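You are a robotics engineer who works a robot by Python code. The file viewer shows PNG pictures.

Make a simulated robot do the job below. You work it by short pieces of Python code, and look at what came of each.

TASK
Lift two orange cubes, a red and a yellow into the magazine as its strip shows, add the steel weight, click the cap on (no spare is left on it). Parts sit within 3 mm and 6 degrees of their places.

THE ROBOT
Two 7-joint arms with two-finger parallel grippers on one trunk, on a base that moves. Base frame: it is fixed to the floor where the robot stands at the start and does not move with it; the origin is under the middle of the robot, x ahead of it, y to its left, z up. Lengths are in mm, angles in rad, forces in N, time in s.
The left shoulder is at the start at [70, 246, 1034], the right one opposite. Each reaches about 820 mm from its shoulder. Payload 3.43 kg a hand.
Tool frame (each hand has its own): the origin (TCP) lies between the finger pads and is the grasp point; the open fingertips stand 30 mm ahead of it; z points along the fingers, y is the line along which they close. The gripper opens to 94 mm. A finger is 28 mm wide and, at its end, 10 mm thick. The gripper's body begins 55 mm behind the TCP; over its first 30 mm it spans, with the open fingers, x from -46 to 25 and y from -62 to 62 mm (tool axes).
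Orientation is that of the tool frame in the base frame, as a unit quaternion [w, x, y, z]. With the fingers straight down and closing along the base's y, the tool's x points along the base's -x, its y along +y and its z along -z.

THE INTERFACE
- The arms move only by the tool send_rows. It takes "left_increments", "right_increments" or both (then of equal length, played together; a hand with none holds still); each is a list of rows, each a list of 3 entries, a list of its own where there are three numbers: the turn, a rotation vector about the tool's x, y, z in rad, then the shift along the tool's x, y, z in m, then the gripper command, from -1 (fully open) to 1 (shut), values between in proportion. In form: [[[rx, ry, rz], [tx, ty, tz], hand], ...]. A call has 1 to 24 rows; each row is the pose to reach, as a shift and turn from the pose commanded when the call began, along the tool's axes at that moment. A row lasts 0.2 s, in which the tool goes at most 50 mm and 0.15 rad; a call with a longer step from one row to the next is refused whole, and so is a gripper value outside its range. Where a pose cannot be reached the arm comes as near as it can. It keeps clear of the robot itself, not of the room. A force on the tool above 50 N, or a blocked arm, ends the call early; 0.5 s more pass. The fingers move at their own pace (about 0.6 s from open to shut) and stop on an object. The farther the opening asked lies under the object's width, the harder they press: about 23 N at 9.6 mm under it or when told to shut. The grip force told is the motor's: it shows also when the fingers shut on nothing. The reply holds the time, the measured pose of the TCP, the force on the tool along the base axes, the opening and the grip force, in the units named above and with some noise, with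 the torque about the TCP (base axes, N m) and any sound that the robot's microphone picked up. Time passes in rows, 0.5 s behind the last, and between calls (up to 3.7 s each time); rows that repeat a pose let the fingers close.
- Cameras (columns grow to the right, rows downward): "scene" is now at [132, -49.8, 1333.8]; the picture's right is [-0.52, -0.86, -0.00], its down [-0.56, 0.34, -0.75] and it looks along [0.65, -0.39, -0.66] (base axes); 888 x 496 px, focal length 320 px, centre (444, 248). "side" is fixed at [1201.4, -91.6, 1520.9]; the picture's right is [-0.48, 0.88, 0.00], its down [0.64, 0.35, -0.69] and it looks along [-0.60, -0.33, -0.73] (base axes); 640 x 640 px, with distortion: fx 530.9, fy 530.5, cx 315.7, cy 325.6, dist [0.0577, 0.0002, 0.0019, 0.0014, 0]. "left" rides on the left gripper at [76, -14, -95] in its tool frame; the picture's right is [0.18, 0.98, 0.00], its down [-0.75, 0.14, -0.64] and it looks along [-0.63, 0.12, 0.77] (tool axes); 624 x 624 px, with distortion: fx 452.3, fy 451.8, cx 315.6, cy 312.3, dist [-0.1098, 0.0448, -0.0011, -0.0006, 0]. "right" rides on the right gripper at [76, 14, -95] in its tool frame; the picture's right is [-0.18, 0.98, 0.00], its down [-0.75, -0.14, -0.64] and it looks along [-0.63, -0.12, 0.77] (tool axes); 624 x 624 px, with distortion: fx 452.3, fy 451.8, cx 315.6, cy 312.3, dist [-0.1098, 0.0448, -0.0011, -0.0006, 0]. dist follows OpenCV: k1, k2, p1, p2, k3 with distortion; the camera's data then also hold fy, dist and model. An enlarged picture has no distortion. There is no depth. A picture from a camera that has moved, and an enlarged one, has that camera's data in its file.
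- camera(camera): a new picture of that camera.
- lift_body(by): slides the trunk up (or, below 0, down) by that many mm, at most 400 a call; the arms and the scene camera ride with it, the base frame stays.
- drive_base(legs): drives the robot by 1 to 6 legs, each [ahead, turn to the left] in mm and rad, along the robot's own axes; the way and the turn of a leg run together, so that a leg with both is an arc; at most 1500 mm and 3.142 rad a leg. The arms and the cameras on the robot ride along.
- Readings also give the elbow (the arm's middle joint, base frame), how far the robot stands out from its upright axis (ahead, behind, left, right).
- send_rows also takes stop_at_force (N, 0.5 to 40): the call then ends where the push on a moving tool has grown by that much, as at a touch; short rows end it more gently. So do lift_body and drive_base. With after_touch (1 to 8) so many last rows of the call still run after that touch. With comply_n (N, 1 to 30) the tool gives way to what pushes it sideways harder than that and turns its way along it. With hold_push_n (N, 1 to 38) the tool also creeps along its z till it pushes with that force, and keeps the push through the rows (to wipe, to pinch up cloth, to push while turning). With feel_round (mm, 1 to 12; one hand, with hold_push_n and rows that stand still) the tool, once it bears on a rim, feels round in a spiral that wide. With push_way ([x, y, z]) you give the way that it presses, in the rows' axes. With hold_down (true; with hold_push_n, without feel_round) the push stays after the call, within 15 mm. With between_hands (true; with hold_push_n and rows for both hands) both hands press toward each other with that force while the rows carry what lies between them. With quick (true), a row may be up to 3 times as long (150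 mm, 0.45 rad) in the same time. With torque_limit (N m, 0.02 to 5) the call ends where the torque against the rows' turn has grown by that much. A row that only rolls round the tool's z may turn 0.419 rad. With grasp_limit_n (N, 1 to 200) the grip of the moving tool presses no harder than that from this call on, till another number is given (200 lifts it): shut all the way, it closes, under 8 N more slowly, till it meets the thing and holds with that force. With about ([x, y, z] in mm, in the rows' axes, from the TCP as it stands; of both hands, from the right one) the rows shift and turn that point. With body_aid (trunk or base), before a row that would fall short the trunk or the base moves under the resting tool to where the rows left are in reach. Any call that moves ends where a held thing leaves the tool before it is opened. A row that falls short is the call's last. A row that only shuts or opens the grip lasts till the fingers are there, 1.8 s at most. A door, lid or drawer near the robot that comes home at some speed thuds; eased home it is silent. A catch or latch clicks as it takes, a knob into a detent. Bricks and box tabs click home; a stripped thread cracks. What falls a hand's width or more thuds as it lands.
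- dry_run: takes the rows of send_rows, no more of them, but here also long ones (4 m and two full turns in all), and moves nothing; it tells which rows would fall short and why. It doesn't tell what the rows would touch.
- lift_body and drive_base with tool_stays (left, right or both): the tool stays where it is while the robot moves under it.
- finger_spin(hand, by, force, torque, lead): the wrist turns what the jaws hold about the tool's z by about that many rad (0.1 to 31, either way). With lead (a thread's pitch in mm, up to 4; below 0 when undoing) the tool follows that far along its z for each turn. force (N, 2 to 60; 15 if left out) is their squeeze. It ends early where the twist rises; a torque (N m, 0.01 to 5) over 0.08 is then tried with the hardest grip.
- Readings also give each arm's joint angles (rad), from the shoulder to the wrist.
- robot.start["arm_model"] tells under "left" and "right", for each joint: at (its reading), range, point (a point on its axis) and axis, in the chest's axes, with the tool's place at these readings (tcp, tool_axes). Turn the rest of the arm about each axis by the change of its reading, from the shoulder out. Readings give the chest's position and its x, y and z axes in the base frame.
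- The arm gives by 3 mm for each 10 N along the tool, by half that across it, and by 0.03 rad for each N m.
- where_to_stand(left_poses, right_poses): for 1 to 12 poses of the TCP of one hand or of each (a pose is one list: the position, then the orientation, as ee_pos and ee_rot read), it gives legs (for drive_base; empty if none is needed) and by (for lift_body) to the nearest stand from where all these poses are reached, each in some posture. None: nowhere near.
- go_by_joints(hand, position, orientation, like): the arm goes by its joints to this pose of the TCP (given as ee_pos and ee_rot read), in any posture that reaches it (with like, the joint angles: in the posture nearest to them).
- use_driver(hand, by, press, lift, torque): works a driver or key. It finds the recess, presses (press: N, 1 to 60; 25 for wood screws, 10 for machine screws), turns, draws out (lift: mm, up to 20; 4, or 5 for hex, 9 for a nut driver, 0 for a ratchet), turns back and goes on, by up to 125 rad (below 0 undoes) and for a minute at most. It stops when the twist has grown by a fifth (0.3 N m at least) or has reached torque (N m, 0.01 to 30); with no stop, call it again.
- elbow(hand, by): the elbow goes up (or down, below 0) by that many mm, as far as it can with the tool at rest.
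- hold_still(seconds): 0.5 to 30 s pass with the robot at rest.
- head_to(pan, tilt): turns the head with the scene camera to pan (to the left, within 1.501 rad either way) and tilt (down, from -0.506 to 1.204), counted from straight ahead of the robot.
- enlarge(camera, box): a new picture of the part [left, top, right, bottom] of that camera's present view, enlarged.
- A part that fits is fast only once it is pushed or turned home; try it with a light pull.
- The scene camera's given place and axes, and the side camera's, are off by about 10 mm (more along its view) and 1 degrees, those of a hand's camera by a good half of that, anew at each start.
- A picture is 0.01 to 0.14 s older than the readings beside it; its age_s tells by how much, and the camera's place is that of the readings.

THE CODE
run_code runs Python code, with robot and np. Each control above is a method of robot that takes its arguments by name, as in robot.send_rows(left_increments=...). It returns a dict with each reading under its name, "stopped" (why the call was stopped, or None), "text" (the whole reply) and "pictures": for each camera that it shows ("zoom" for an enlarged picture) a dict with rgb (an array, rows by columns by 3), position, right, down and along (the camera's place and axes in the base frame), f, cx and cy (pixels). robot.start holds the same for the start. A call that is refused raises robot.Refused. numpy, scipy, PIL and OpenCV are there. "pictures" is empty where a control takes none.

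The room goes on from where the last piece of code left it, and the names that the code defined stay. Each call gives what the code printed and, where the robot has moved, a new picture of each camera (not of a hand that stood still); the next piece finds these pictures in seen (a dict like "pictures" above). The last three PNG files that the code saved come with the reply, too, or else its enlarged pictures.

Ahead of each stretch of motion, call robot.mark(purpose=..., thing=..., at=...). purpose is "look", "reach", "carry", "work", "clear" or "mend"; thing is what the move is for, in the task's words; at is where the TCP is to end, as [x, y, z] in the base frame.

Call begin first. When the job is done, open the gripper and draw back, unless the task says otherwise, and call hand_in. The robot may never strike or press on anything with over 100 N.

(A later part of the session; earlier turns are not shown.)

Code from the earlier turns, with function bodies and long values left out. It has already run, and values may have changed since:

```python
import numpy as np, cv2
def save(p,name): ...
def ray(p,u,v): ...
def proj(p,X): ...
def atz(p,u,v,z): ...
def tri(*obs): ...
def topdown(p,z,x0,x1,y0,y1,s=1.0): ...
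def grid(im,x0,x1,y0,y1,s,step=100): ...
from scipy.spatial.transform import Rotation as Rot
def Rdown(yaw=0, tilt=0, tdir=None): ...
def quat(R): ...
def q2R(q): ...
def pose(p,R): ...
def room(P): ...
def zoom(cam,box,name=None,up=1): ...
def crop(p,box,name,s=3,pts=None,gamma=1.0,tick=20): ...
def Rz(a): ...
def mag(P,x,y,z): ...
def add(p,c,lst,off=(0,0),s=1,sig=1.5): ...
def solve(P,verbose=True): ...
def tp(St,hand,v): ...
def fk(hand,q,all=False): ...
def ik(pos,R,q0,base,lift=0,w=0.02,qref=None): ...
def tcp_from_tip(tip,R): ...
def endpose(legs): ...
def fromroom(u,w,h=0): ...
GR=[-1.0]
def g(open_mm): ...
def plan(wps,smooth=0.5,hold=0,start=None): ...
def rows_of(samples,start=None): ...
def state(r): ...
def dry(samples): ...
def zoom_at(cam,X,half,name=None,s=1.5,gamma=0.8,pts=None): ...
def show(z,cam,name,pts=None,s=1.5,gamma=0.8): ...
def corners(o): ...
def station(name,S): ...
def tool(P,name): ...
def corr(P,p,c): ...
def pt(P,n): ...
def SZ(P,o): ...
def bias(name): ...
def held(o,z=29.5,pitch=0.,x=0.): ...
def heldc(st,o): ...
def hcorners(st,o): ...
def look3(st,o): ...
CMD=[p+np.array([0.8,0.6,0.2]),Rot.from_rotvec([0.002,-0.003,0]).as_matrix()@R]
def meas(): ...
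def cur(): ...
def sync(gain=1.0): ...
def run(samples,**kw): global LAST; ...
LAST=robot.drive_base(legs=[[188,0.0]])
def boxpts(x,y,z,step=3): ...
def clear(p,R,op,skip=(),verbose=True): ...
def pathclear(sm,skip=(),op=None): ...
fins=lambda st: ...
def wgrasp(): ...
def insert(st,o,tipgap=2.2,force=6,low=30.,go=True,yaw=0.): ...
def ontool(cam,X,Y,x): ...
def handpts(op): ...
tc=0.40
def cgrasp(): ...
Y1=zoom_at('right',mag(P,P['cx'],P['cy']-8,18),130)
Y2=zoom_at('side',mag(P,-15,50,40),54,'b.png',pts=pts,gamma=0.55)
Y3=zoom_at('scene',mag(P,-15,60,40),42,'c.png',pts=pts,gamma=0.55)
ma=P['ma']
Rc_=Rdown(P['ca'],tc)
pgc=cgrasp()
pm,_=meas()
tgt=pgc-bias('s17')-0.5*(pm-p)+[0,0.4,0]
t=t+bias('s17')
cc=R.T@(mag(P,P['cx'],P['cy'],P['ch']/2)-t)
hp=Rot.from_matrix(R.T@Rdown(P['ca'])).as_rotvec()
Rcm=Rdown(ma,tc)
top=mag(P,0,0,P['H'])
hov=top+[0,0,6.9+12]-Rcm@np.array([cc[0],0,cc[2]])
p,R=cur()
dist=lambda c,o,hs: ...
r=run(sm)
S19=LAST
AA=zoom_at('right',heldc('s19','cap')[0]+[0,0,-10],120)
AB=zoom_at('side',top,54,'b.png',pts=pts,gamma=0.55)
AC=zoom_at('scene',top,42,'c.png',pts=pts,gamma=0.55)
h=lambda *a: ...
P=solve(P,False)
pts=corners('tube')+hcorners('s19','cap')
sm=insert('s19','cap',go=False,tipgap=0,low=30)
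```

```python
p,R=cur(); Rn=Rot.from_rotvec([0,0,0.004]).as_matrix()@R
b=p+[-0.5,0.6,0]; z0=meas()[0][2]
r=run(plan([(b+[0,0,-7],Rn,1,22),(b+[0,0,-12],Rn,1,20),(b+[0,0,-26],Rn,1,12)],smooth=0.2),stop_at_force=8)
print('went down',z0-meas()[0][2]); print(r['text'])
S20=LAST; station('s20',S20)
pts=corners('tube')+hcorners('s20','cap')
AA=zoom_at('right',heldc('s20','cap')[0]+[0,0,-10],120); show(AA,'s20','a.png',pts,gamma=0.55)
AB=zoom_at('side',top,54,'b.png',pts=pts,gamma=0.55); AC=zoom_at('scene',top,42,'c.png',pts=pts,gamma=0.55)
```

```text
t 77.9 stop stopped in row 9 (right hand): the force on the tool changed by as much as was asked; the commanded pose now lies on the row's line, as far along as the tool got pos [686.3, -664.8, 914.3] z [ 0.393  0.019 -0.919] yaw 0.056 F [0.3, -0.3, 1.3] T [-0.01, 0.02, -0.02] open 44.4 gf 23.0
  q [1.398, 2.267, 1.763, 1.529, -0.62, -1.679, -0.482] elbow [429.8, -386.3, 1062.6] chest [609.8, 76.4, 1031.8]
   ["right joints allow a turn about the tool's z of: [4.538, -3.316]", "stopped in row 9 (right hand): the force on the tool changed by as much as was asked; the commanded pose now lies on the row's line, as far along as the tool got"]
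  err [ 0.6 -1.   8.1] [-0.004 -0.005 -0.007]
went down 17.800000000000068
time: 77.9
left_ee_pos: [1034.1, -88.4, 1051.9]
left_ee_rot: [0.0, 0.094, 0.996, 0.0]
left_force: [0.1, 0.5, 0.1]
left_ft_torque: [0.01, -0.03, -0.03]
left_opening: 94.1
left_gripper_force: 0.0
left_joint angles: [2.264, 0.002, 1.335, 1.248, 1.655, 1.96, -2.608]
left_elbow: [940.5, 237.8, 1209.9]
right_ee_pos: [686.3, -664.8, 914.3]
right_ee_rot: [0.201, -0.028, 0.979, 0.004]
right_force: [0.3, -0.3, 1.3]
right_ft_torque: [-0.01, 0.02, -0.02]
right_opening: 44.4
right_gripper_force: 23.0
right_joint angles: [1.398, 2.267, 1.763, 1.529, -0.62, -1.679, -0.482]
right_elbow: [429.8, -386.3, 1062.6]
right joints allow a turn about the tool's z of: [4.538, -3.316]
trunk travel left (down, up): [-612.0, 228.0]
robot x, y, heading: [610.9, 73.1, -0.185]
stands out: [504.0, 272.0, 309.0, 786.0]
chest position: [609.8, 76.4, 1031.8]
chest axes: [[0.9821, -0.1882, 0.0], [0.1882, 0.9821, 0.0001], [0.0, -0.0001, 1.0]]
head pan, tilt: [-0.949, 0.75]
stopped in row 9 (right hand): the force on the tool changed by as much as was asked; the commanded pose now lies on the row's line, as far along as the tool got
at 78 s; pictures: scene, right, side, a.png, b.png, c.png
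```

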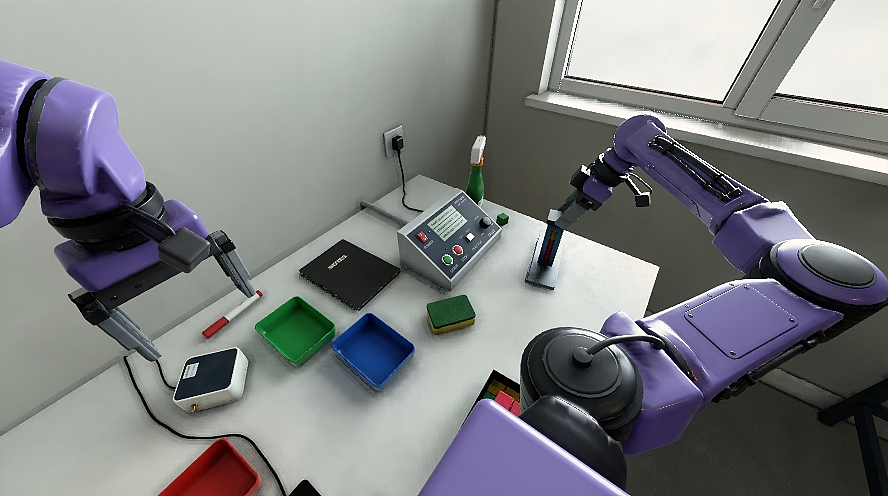

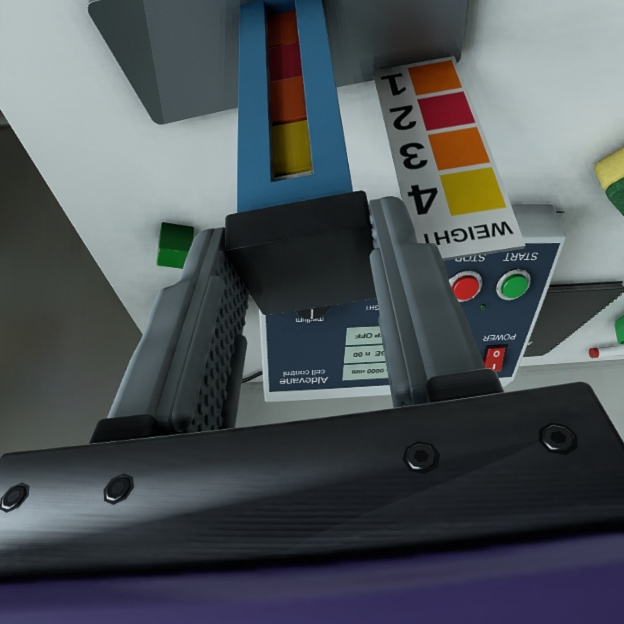

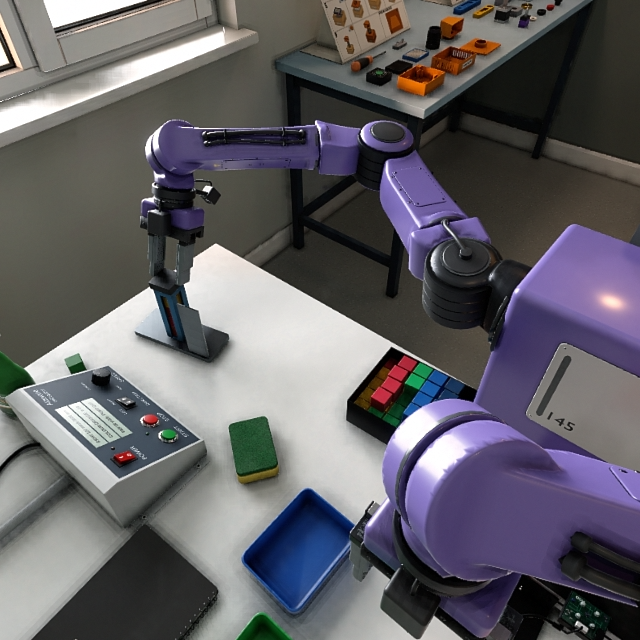

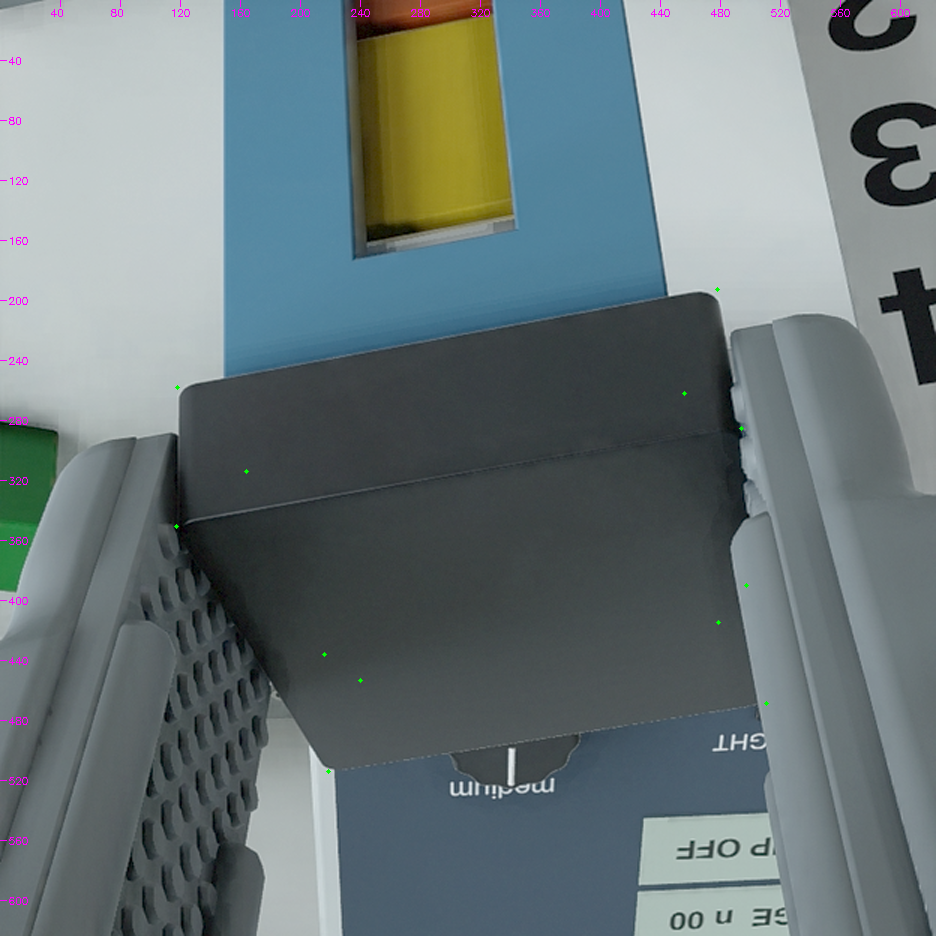

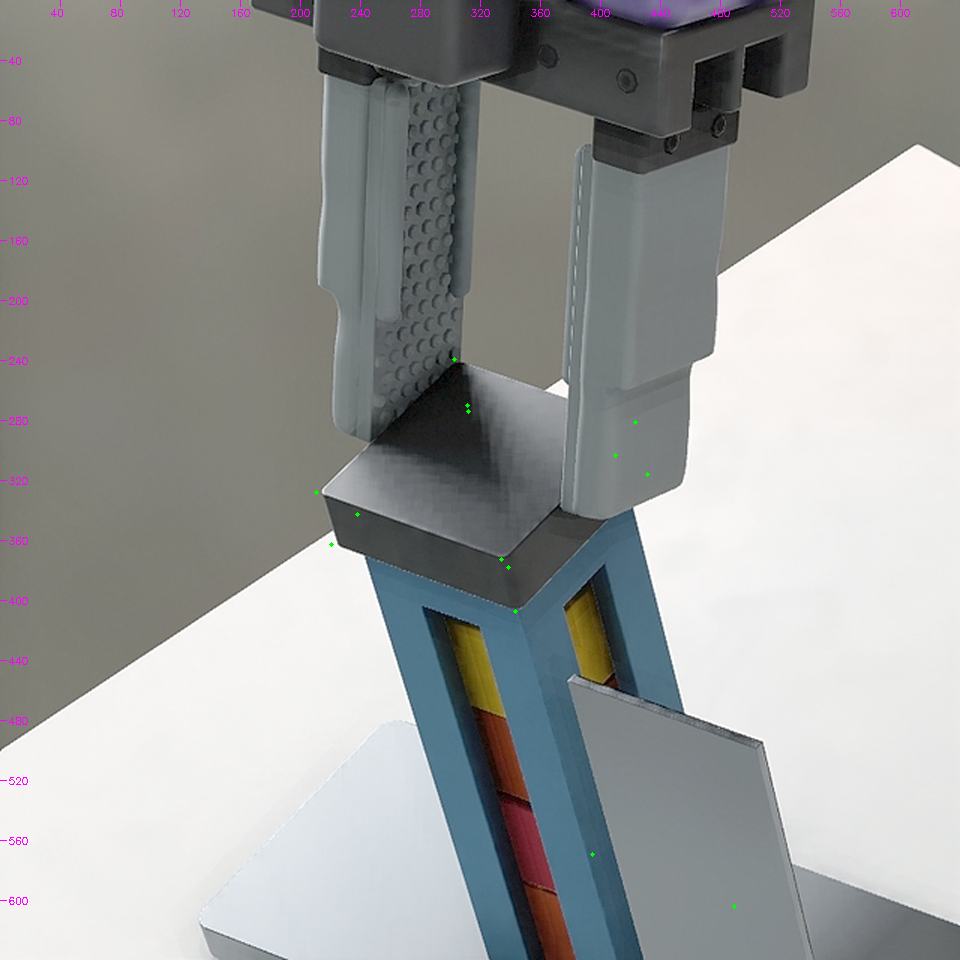

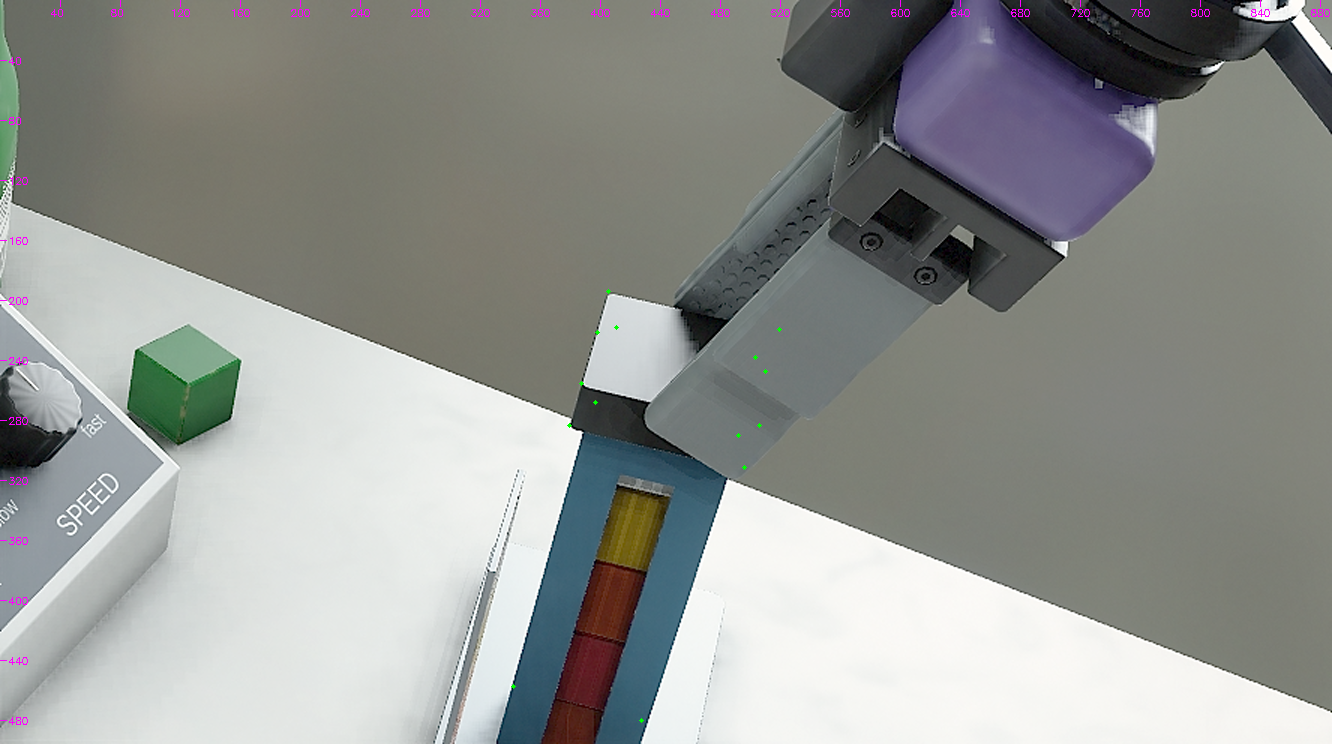

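```python
p,R=cur(); z0=meas()[0][2]
robot.mark(purpose='work',thing='cap',at=(p+[0,0,-5]).round().tolist())
r=run(plan([(p+[1.0,0.3,-13],R,1,8)],smooth=0.2),stop_at_force=25)
print('went down',z0-meas()[0][2])
S21=LAST; station('s21',S21)
pts=corners('tube')+hcorners('s21','cap')
AA=zoom_at('right',heldc('s21','cap')[0]+[0,0,-10],120); show(AA,'s21','a.png',pts,gamma=0.55)
AB=zoom_at('side',top,54,'b.png',pts=pts,gamma=0.55); AC=zoom_at('scene',top,42,'c.png',pts=pts,gamma=0.55)
```

```text
t 80.2 stop None pos [686.1, -664.3, 913.4] z [ 0.402  0.002 -0.916] yaw 0.055 F [0.6, -8.4, 24.9] T [-0.28, -0.1, -0.06] open 44.4 gf 23.4
  q [1.408, 2.271, 1.749, 1.534, -0.639, -1.653, -0.497] elbow [429.1, -385.1, 1061.7] chest [609.6, 78.6, 1030.6]
   ["right joints allow a turn about the tool's z of: [4.538, -3.316]", 'heard: snap']
  err [-1.2  0.2 12.1] [-0.018 -0.009 -0.002]
went down 0.8999999999999773
at 80 s; pictures: scene, side, a.png, b.png, c.png
```

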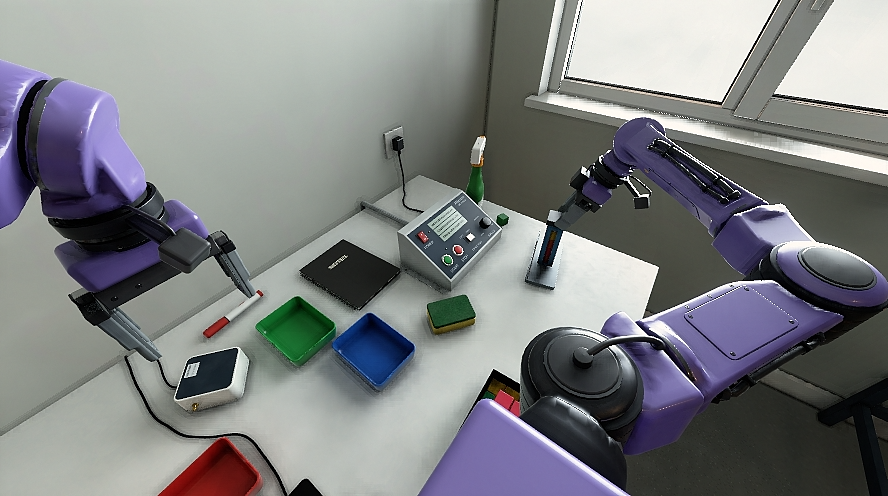

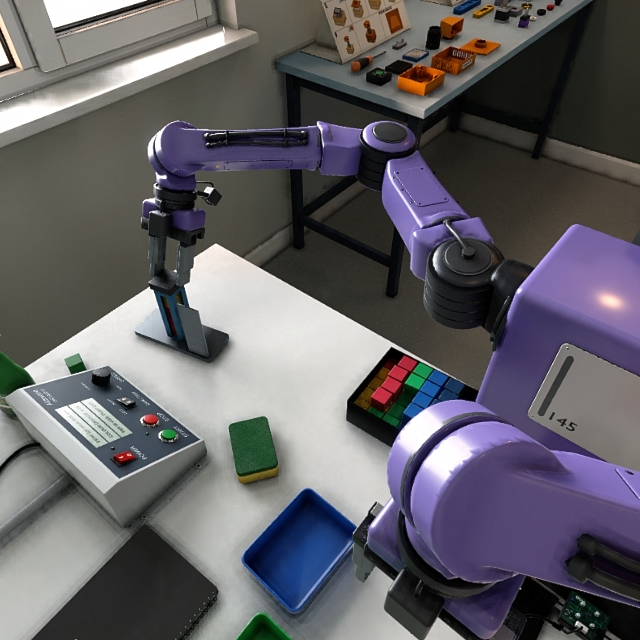

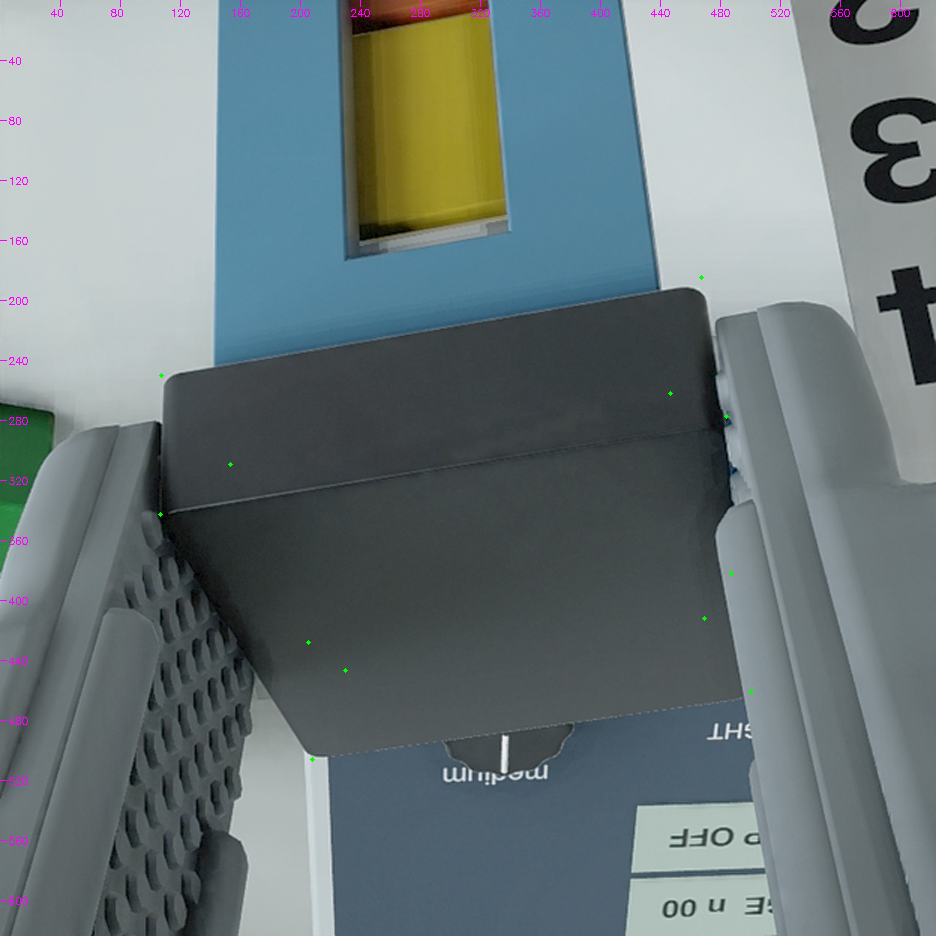

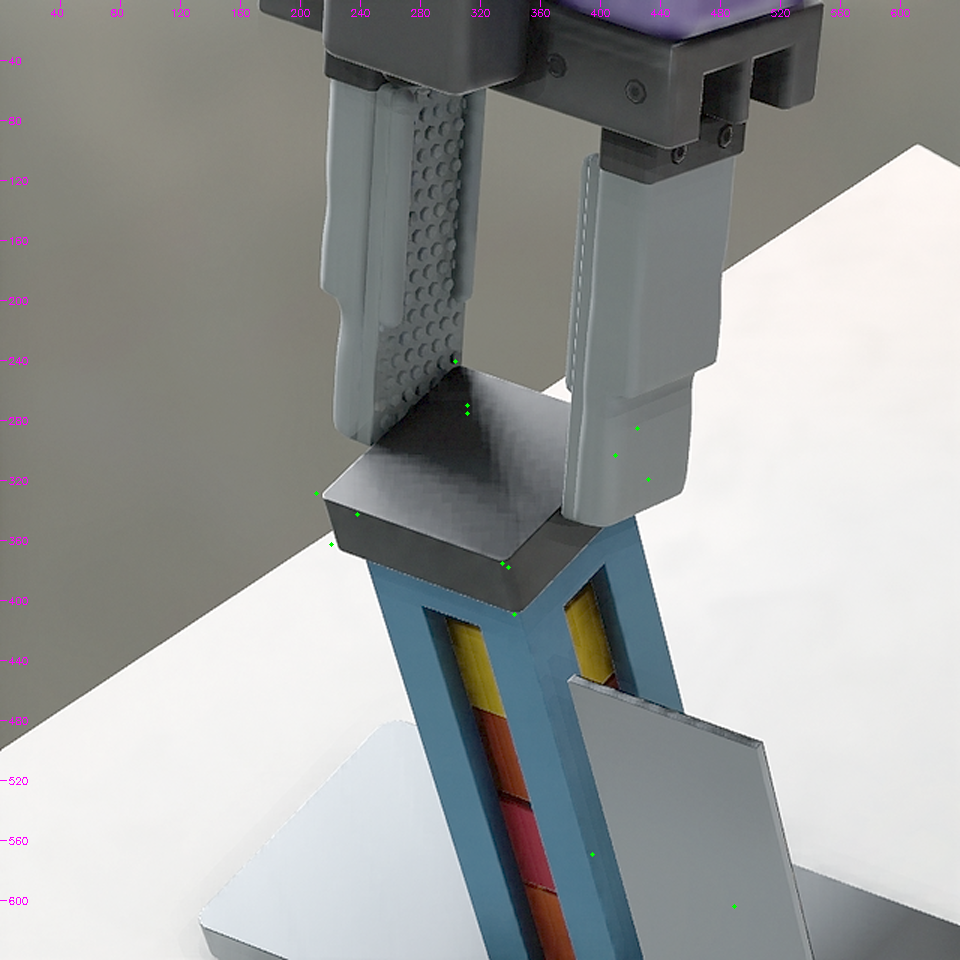

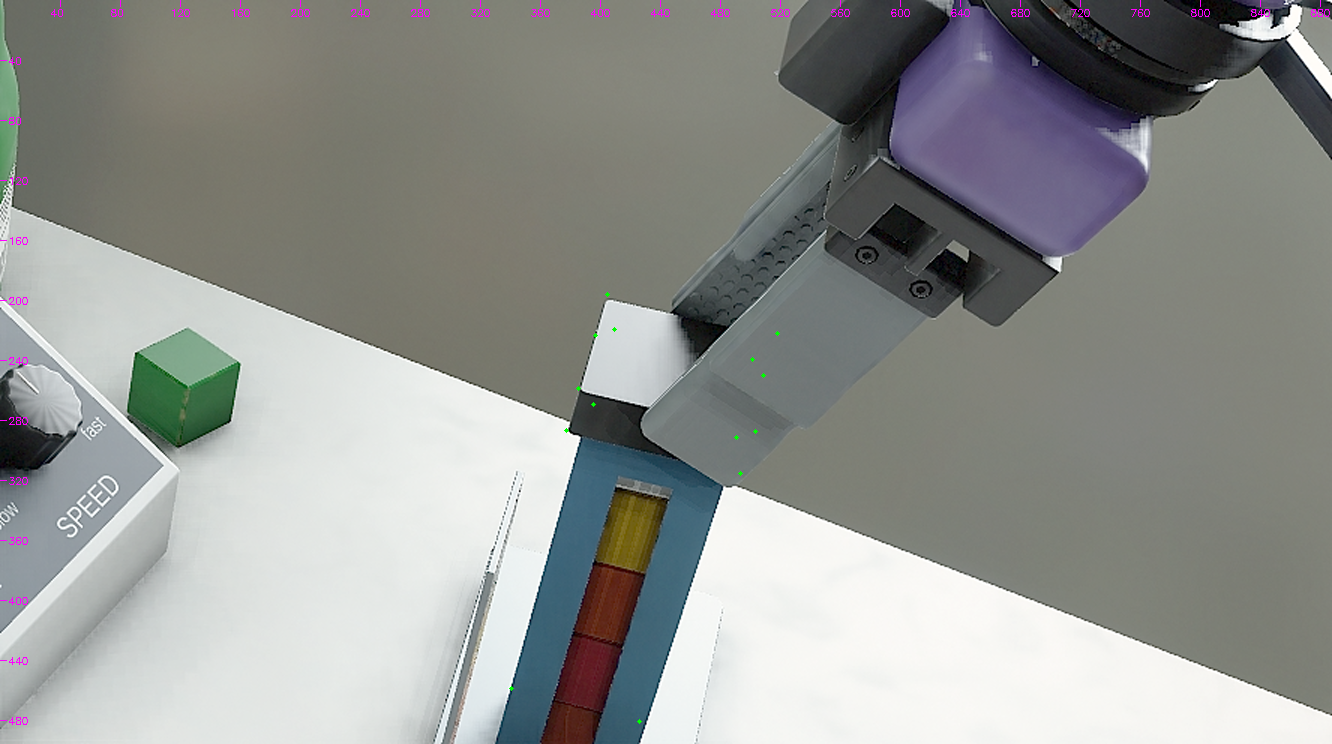

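```python
CMD[0]=p+np.array([1.0,0.3,-13]); CMD[1]=R
robot.mark(purpose='work',thing='cap',at=(p+[0,0,1]).round().tolist())
r=run(plan([(p+[0,0.3,-1.5],R,1,20),(p+[0,0.3,1.2],R,1,6)],smooth=0.2,hold=3))
print([l for l in r['text'].split('\n') if 'force' in l])
AB=zoom_at('side',top,54,'b.png',pts=pts,gamma=0.55); AC=zoom_at('scene',top,42,'c.png',pts=pts,gamma=0.55)
```

```text
t 82.2 stop None pos [685.6, -664.5, 913.2] z [ 0.39   0.015 -0.921] yaw 0.065 F [-0.6, 0.8, -6.9] T [-0.31, -0.02, 0.0] open 44.3 gf 23.2
  q [1.395, 2.269, 1.763, 1.536, -0.63, -1.672, -0.487] elbow [431.6, -383.3, 1062.5] chest [610.3, 75.8, 1031.4]
   ["right joints allow a turn about the tool's z of: [4.538, -3.316]"]
  err [-0.7  0.  -2.3] [-0.008  0.004  0.009]
['left_force: [0.5, -0.4, 0.1]', 'left_mean force: [-0.31, 0.12, -0.13]', 'left_gripper_force: 0.0', 'right_force: [-0.6, 0.8, -6.9]', 'right_mean force: [0.47, 0.19, -6.9]', 'right_gripper_force: 23.2']
at 82 s; pictures: scene, left, side, b.png, c.png
```

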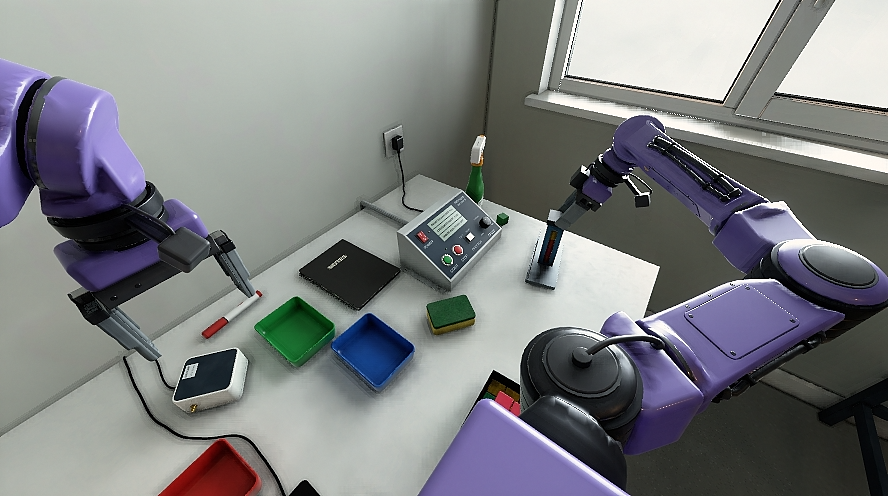

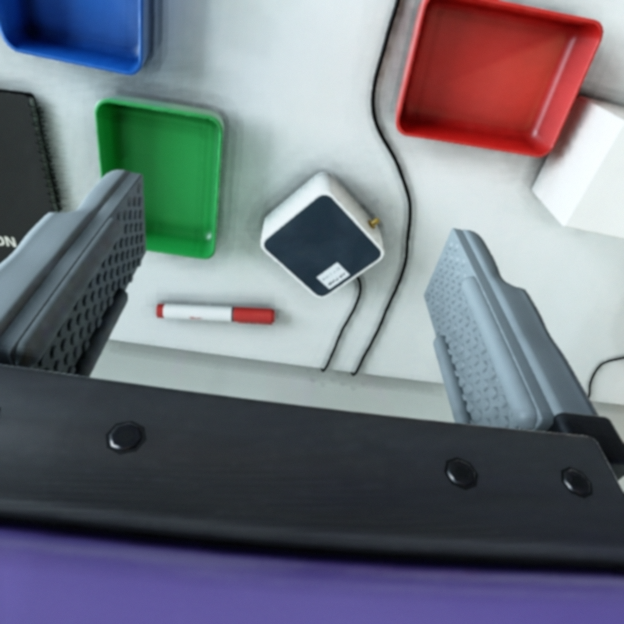

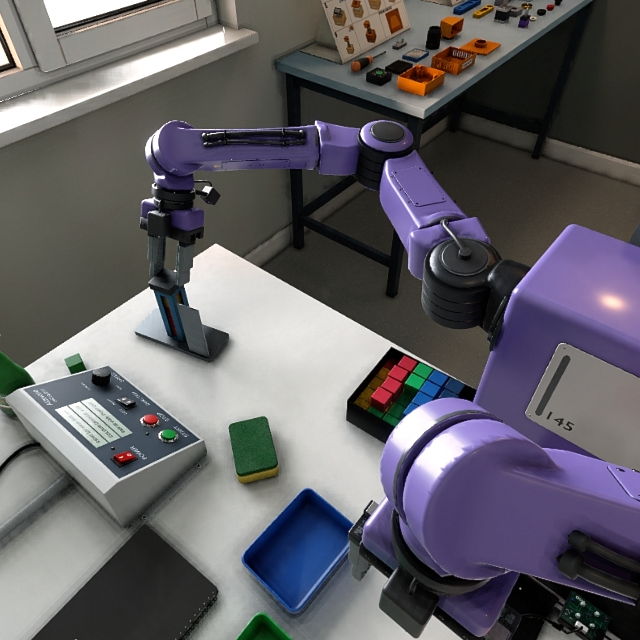

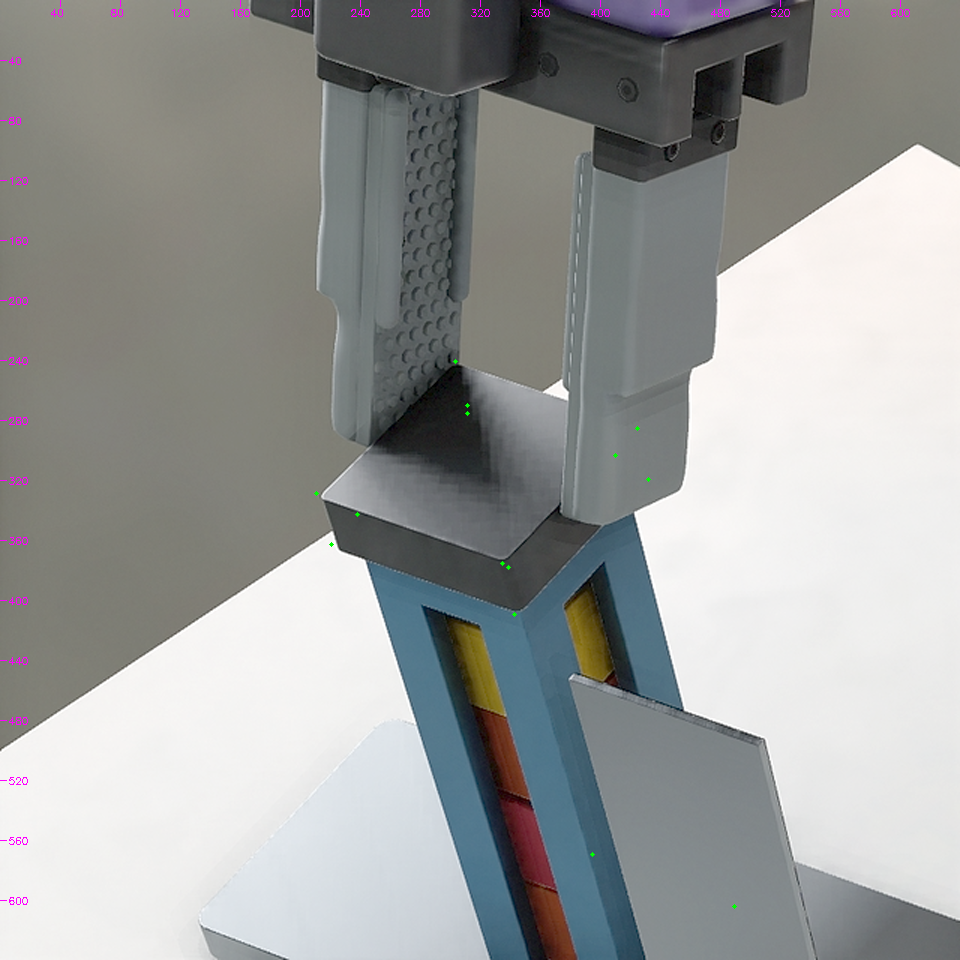

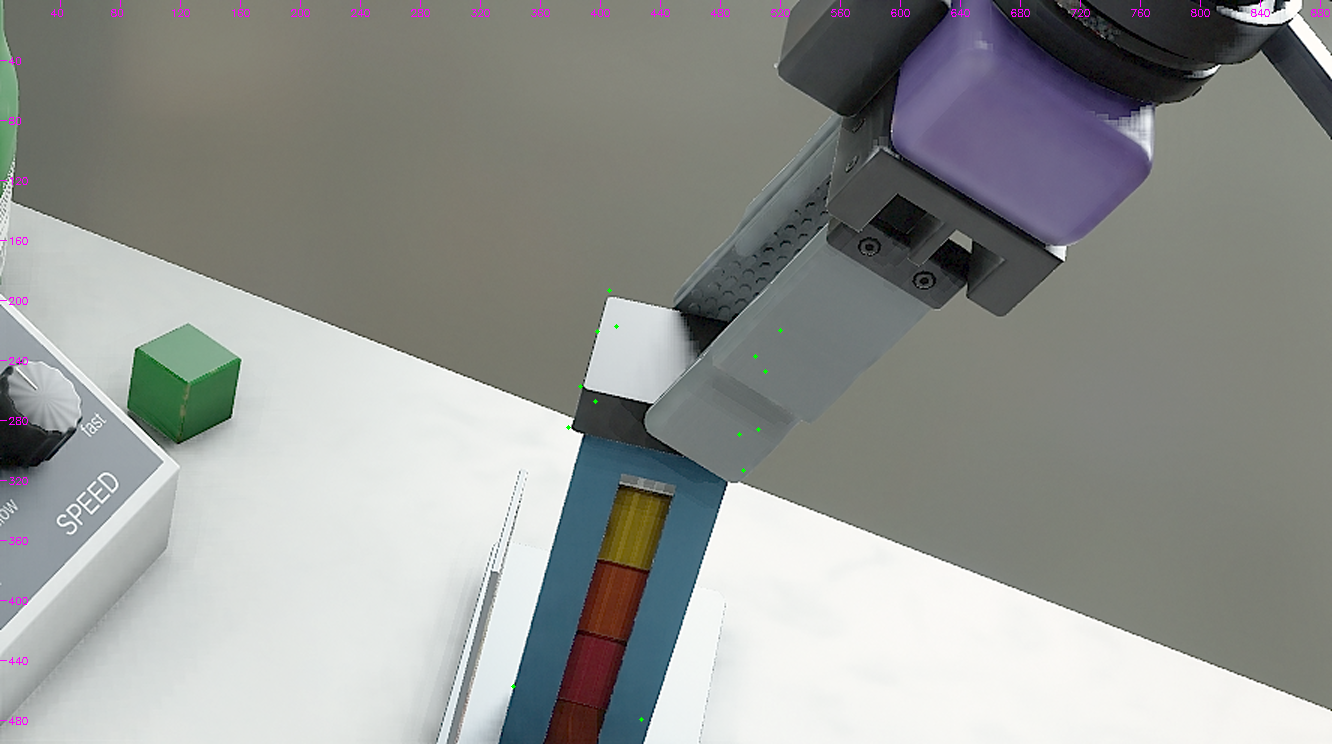

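```python
CMD[0]=p+np.array([0,0.3,1.2]); CMD[1]=R
n0=p+[0,0.3,-1.8]; end=n0+[-60,0,115]
robot.mark(purpose='clear',thing='cap',at=end.round().tolist())
sm=[(n0+[0,0,1.5],R,1.0),(n0,R,1.0),(n0,R,1.0),(n0,R,g(62)),(n0,R,g(62))]
GR0=GR[0]; GR[0]=g(62)
sm+=plan([(n0-R[:,2]*35,R,g(78),110),(end,Rdown(P['ma'],0.2),-1.0,180)],start=(n0,R)); GR[0]=GR0
r=run(sm)
pts=corners('tube')+[mag(P,a*P['cw'],b*P['cw'],P['H']-7.2+z) for a in(-1,1) for b in(-1,1) for z in (0,P['ch'])]
AB=zoom_at('side',mag(P,0,0,70),60,'b.png',pts=pts,gamma=0.6); AC=zoom_at('scene',mag(P,0,0,70),46,'c.png',pts=pts,gamma=0.6)
AA=zoom_at('right',mag(P,0,0,80),130,'a.png',gamma=0.6)
```

```text
t 85.3 stop None pos [626.9, -664.3, 1029.3] z [ 0.197  0.012 -0.98 ] yaw 0.062 F [-0.6, -0.5, -0.4] T [0.02, -0.04, -0.01] open 93.2 gf 0.1
  q [1.068, 2.321, 2.124, 1.365, -0.379, -2.098, -0.333] elbow [440.6, -377.0, 1133.2] chest [610.5, 76.3, 1032.3]
   ["right joints allow a turn about the tool's z of: [3.84, -3.316]", 'heard: pop']
  err [0.6 0.2 1.8] [-0.     0.002  0.002]
at 85 s; pictures: scene, right, side, b.png, c.png, a.png
```

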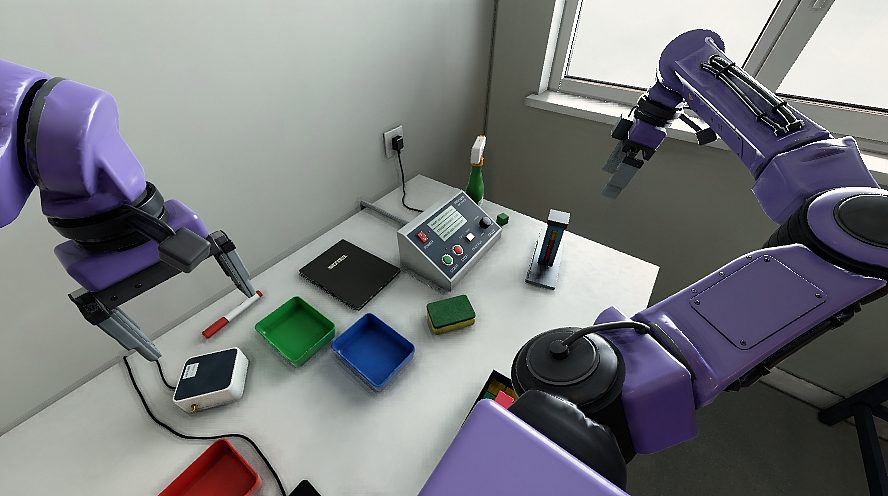

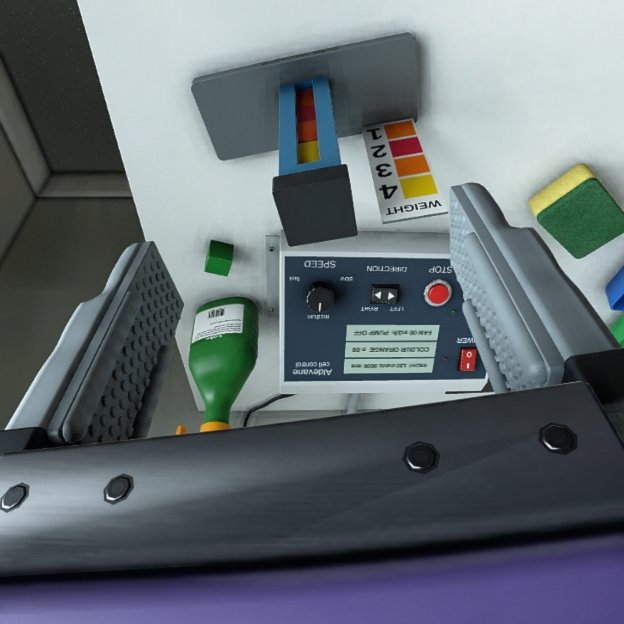

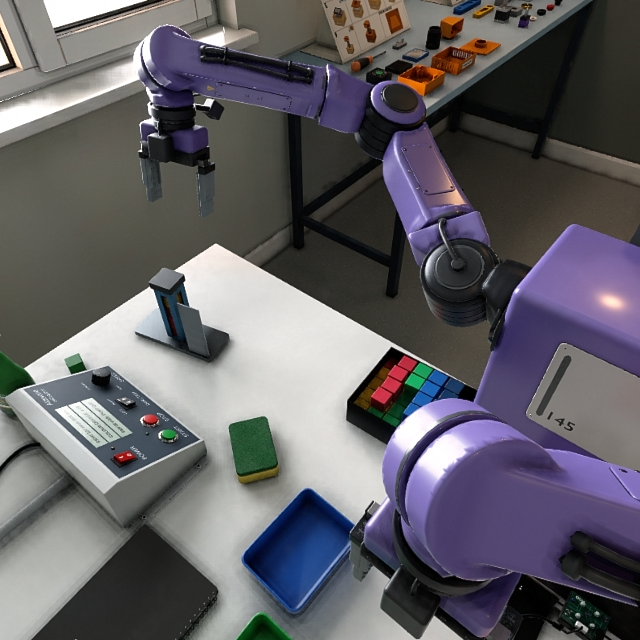

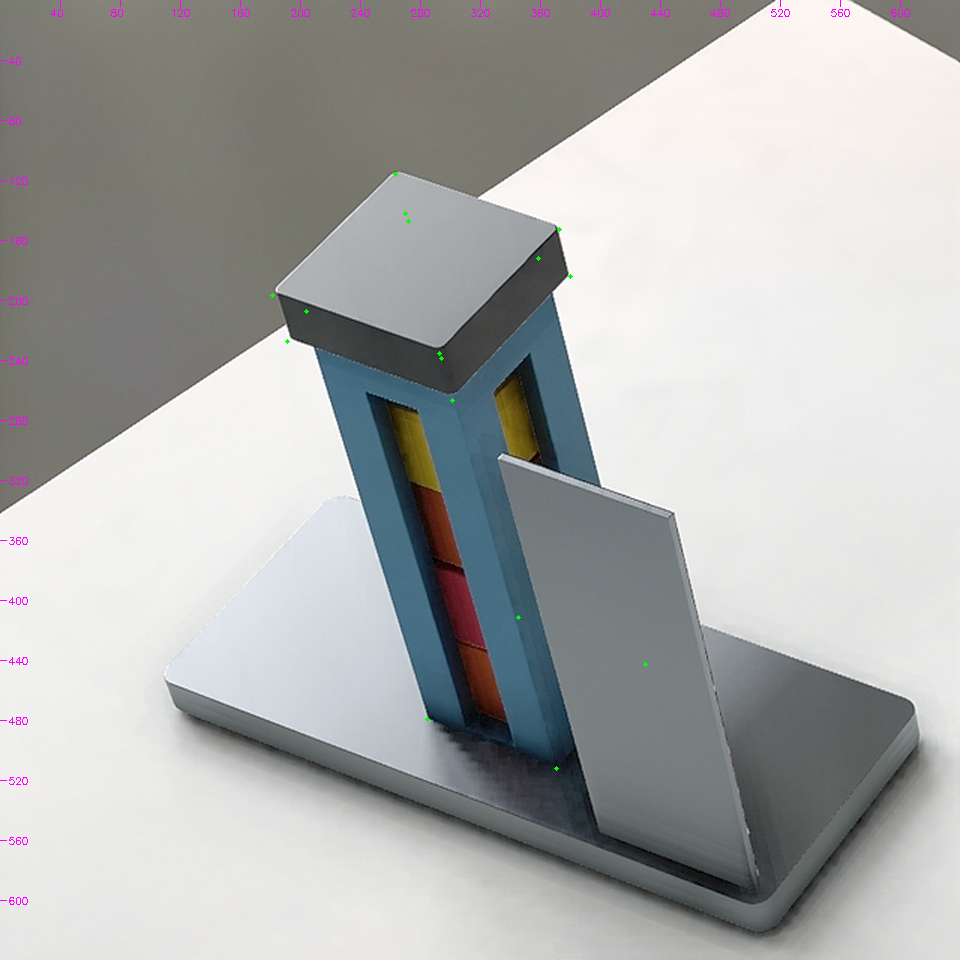

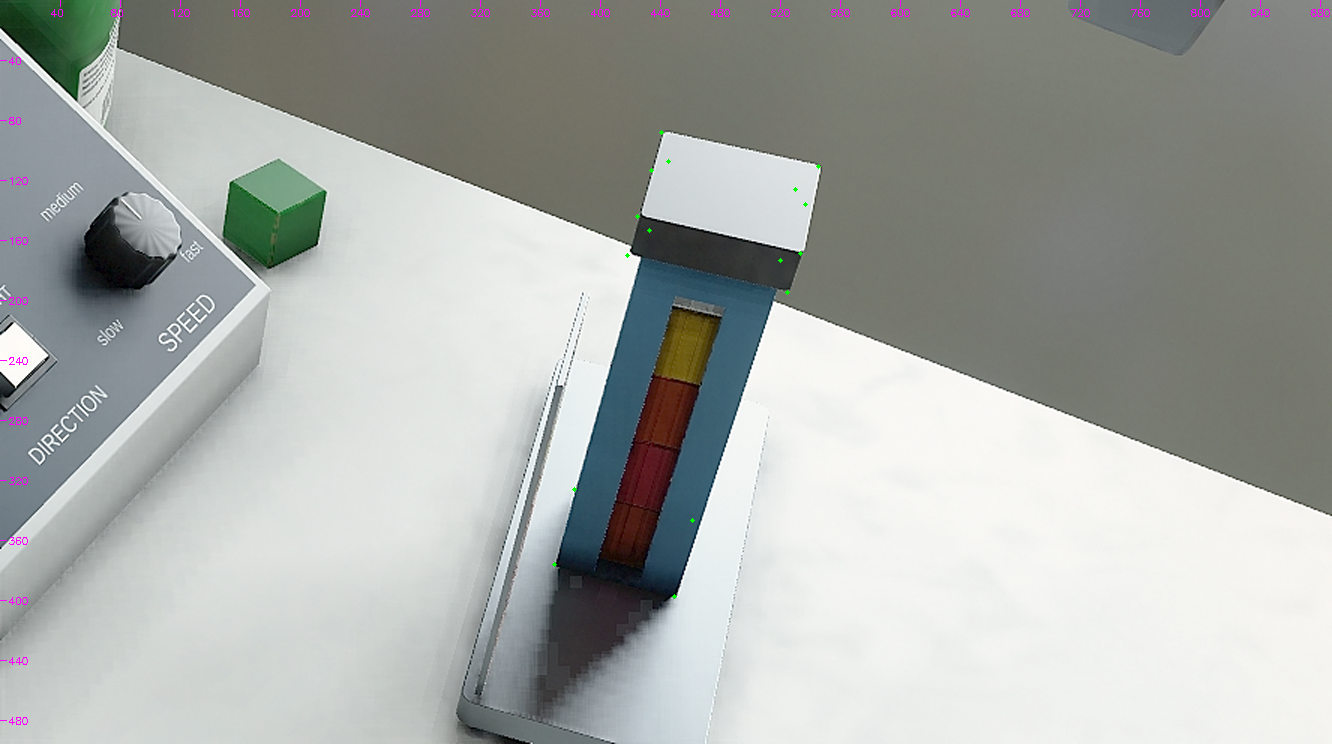

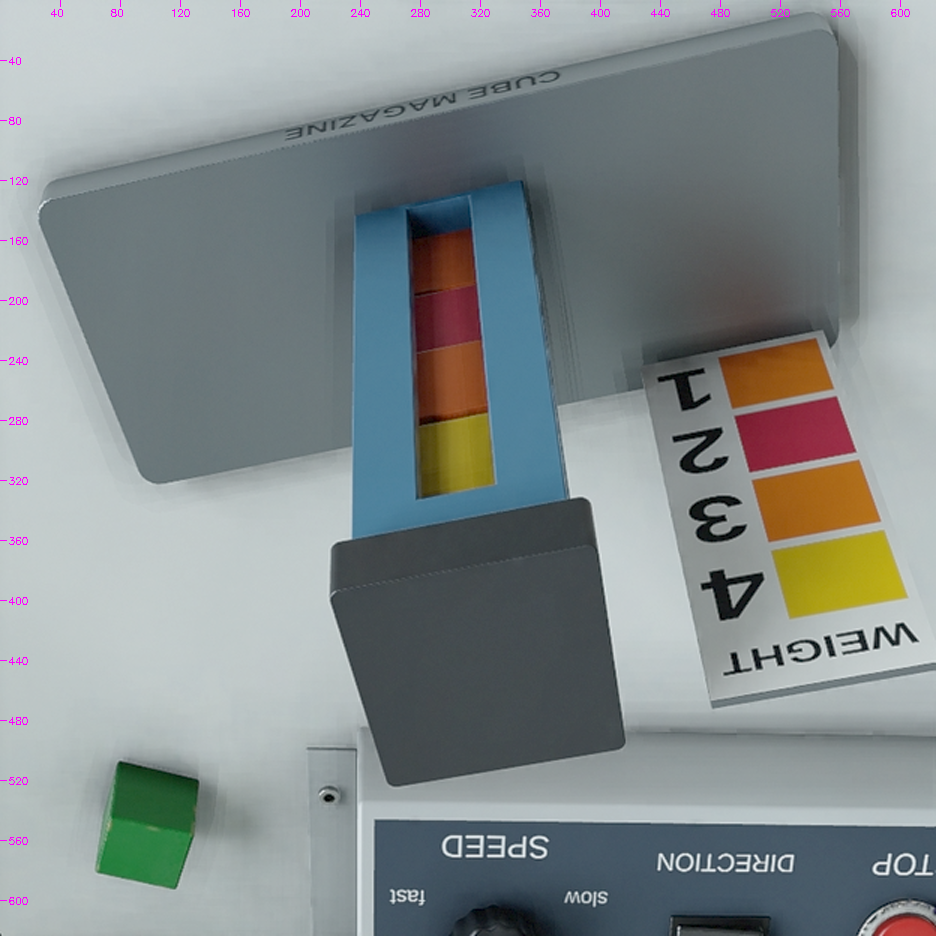

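```python
PULL=None
AB=zoom_at('side',top,54,'b.png',gamma=0.55); print(AB['f'],AB['cx'],AB['cy'])
AC=zoom_at('scene',top,42,'c.png',gamma=0.55)
print(proj(corr(P,AB,'side'),[mag(P,P['cw'],P['cw'],P['H']+z) for z in (6.5,7.5,8.5)])*1.5)
```

```text
3150.6 1203.6 584.3
[[505.46  561.062]
 [504.403 557.279]
 [503.344 553.49 ]]
at 85 s; pictures: b.png, c.png
```

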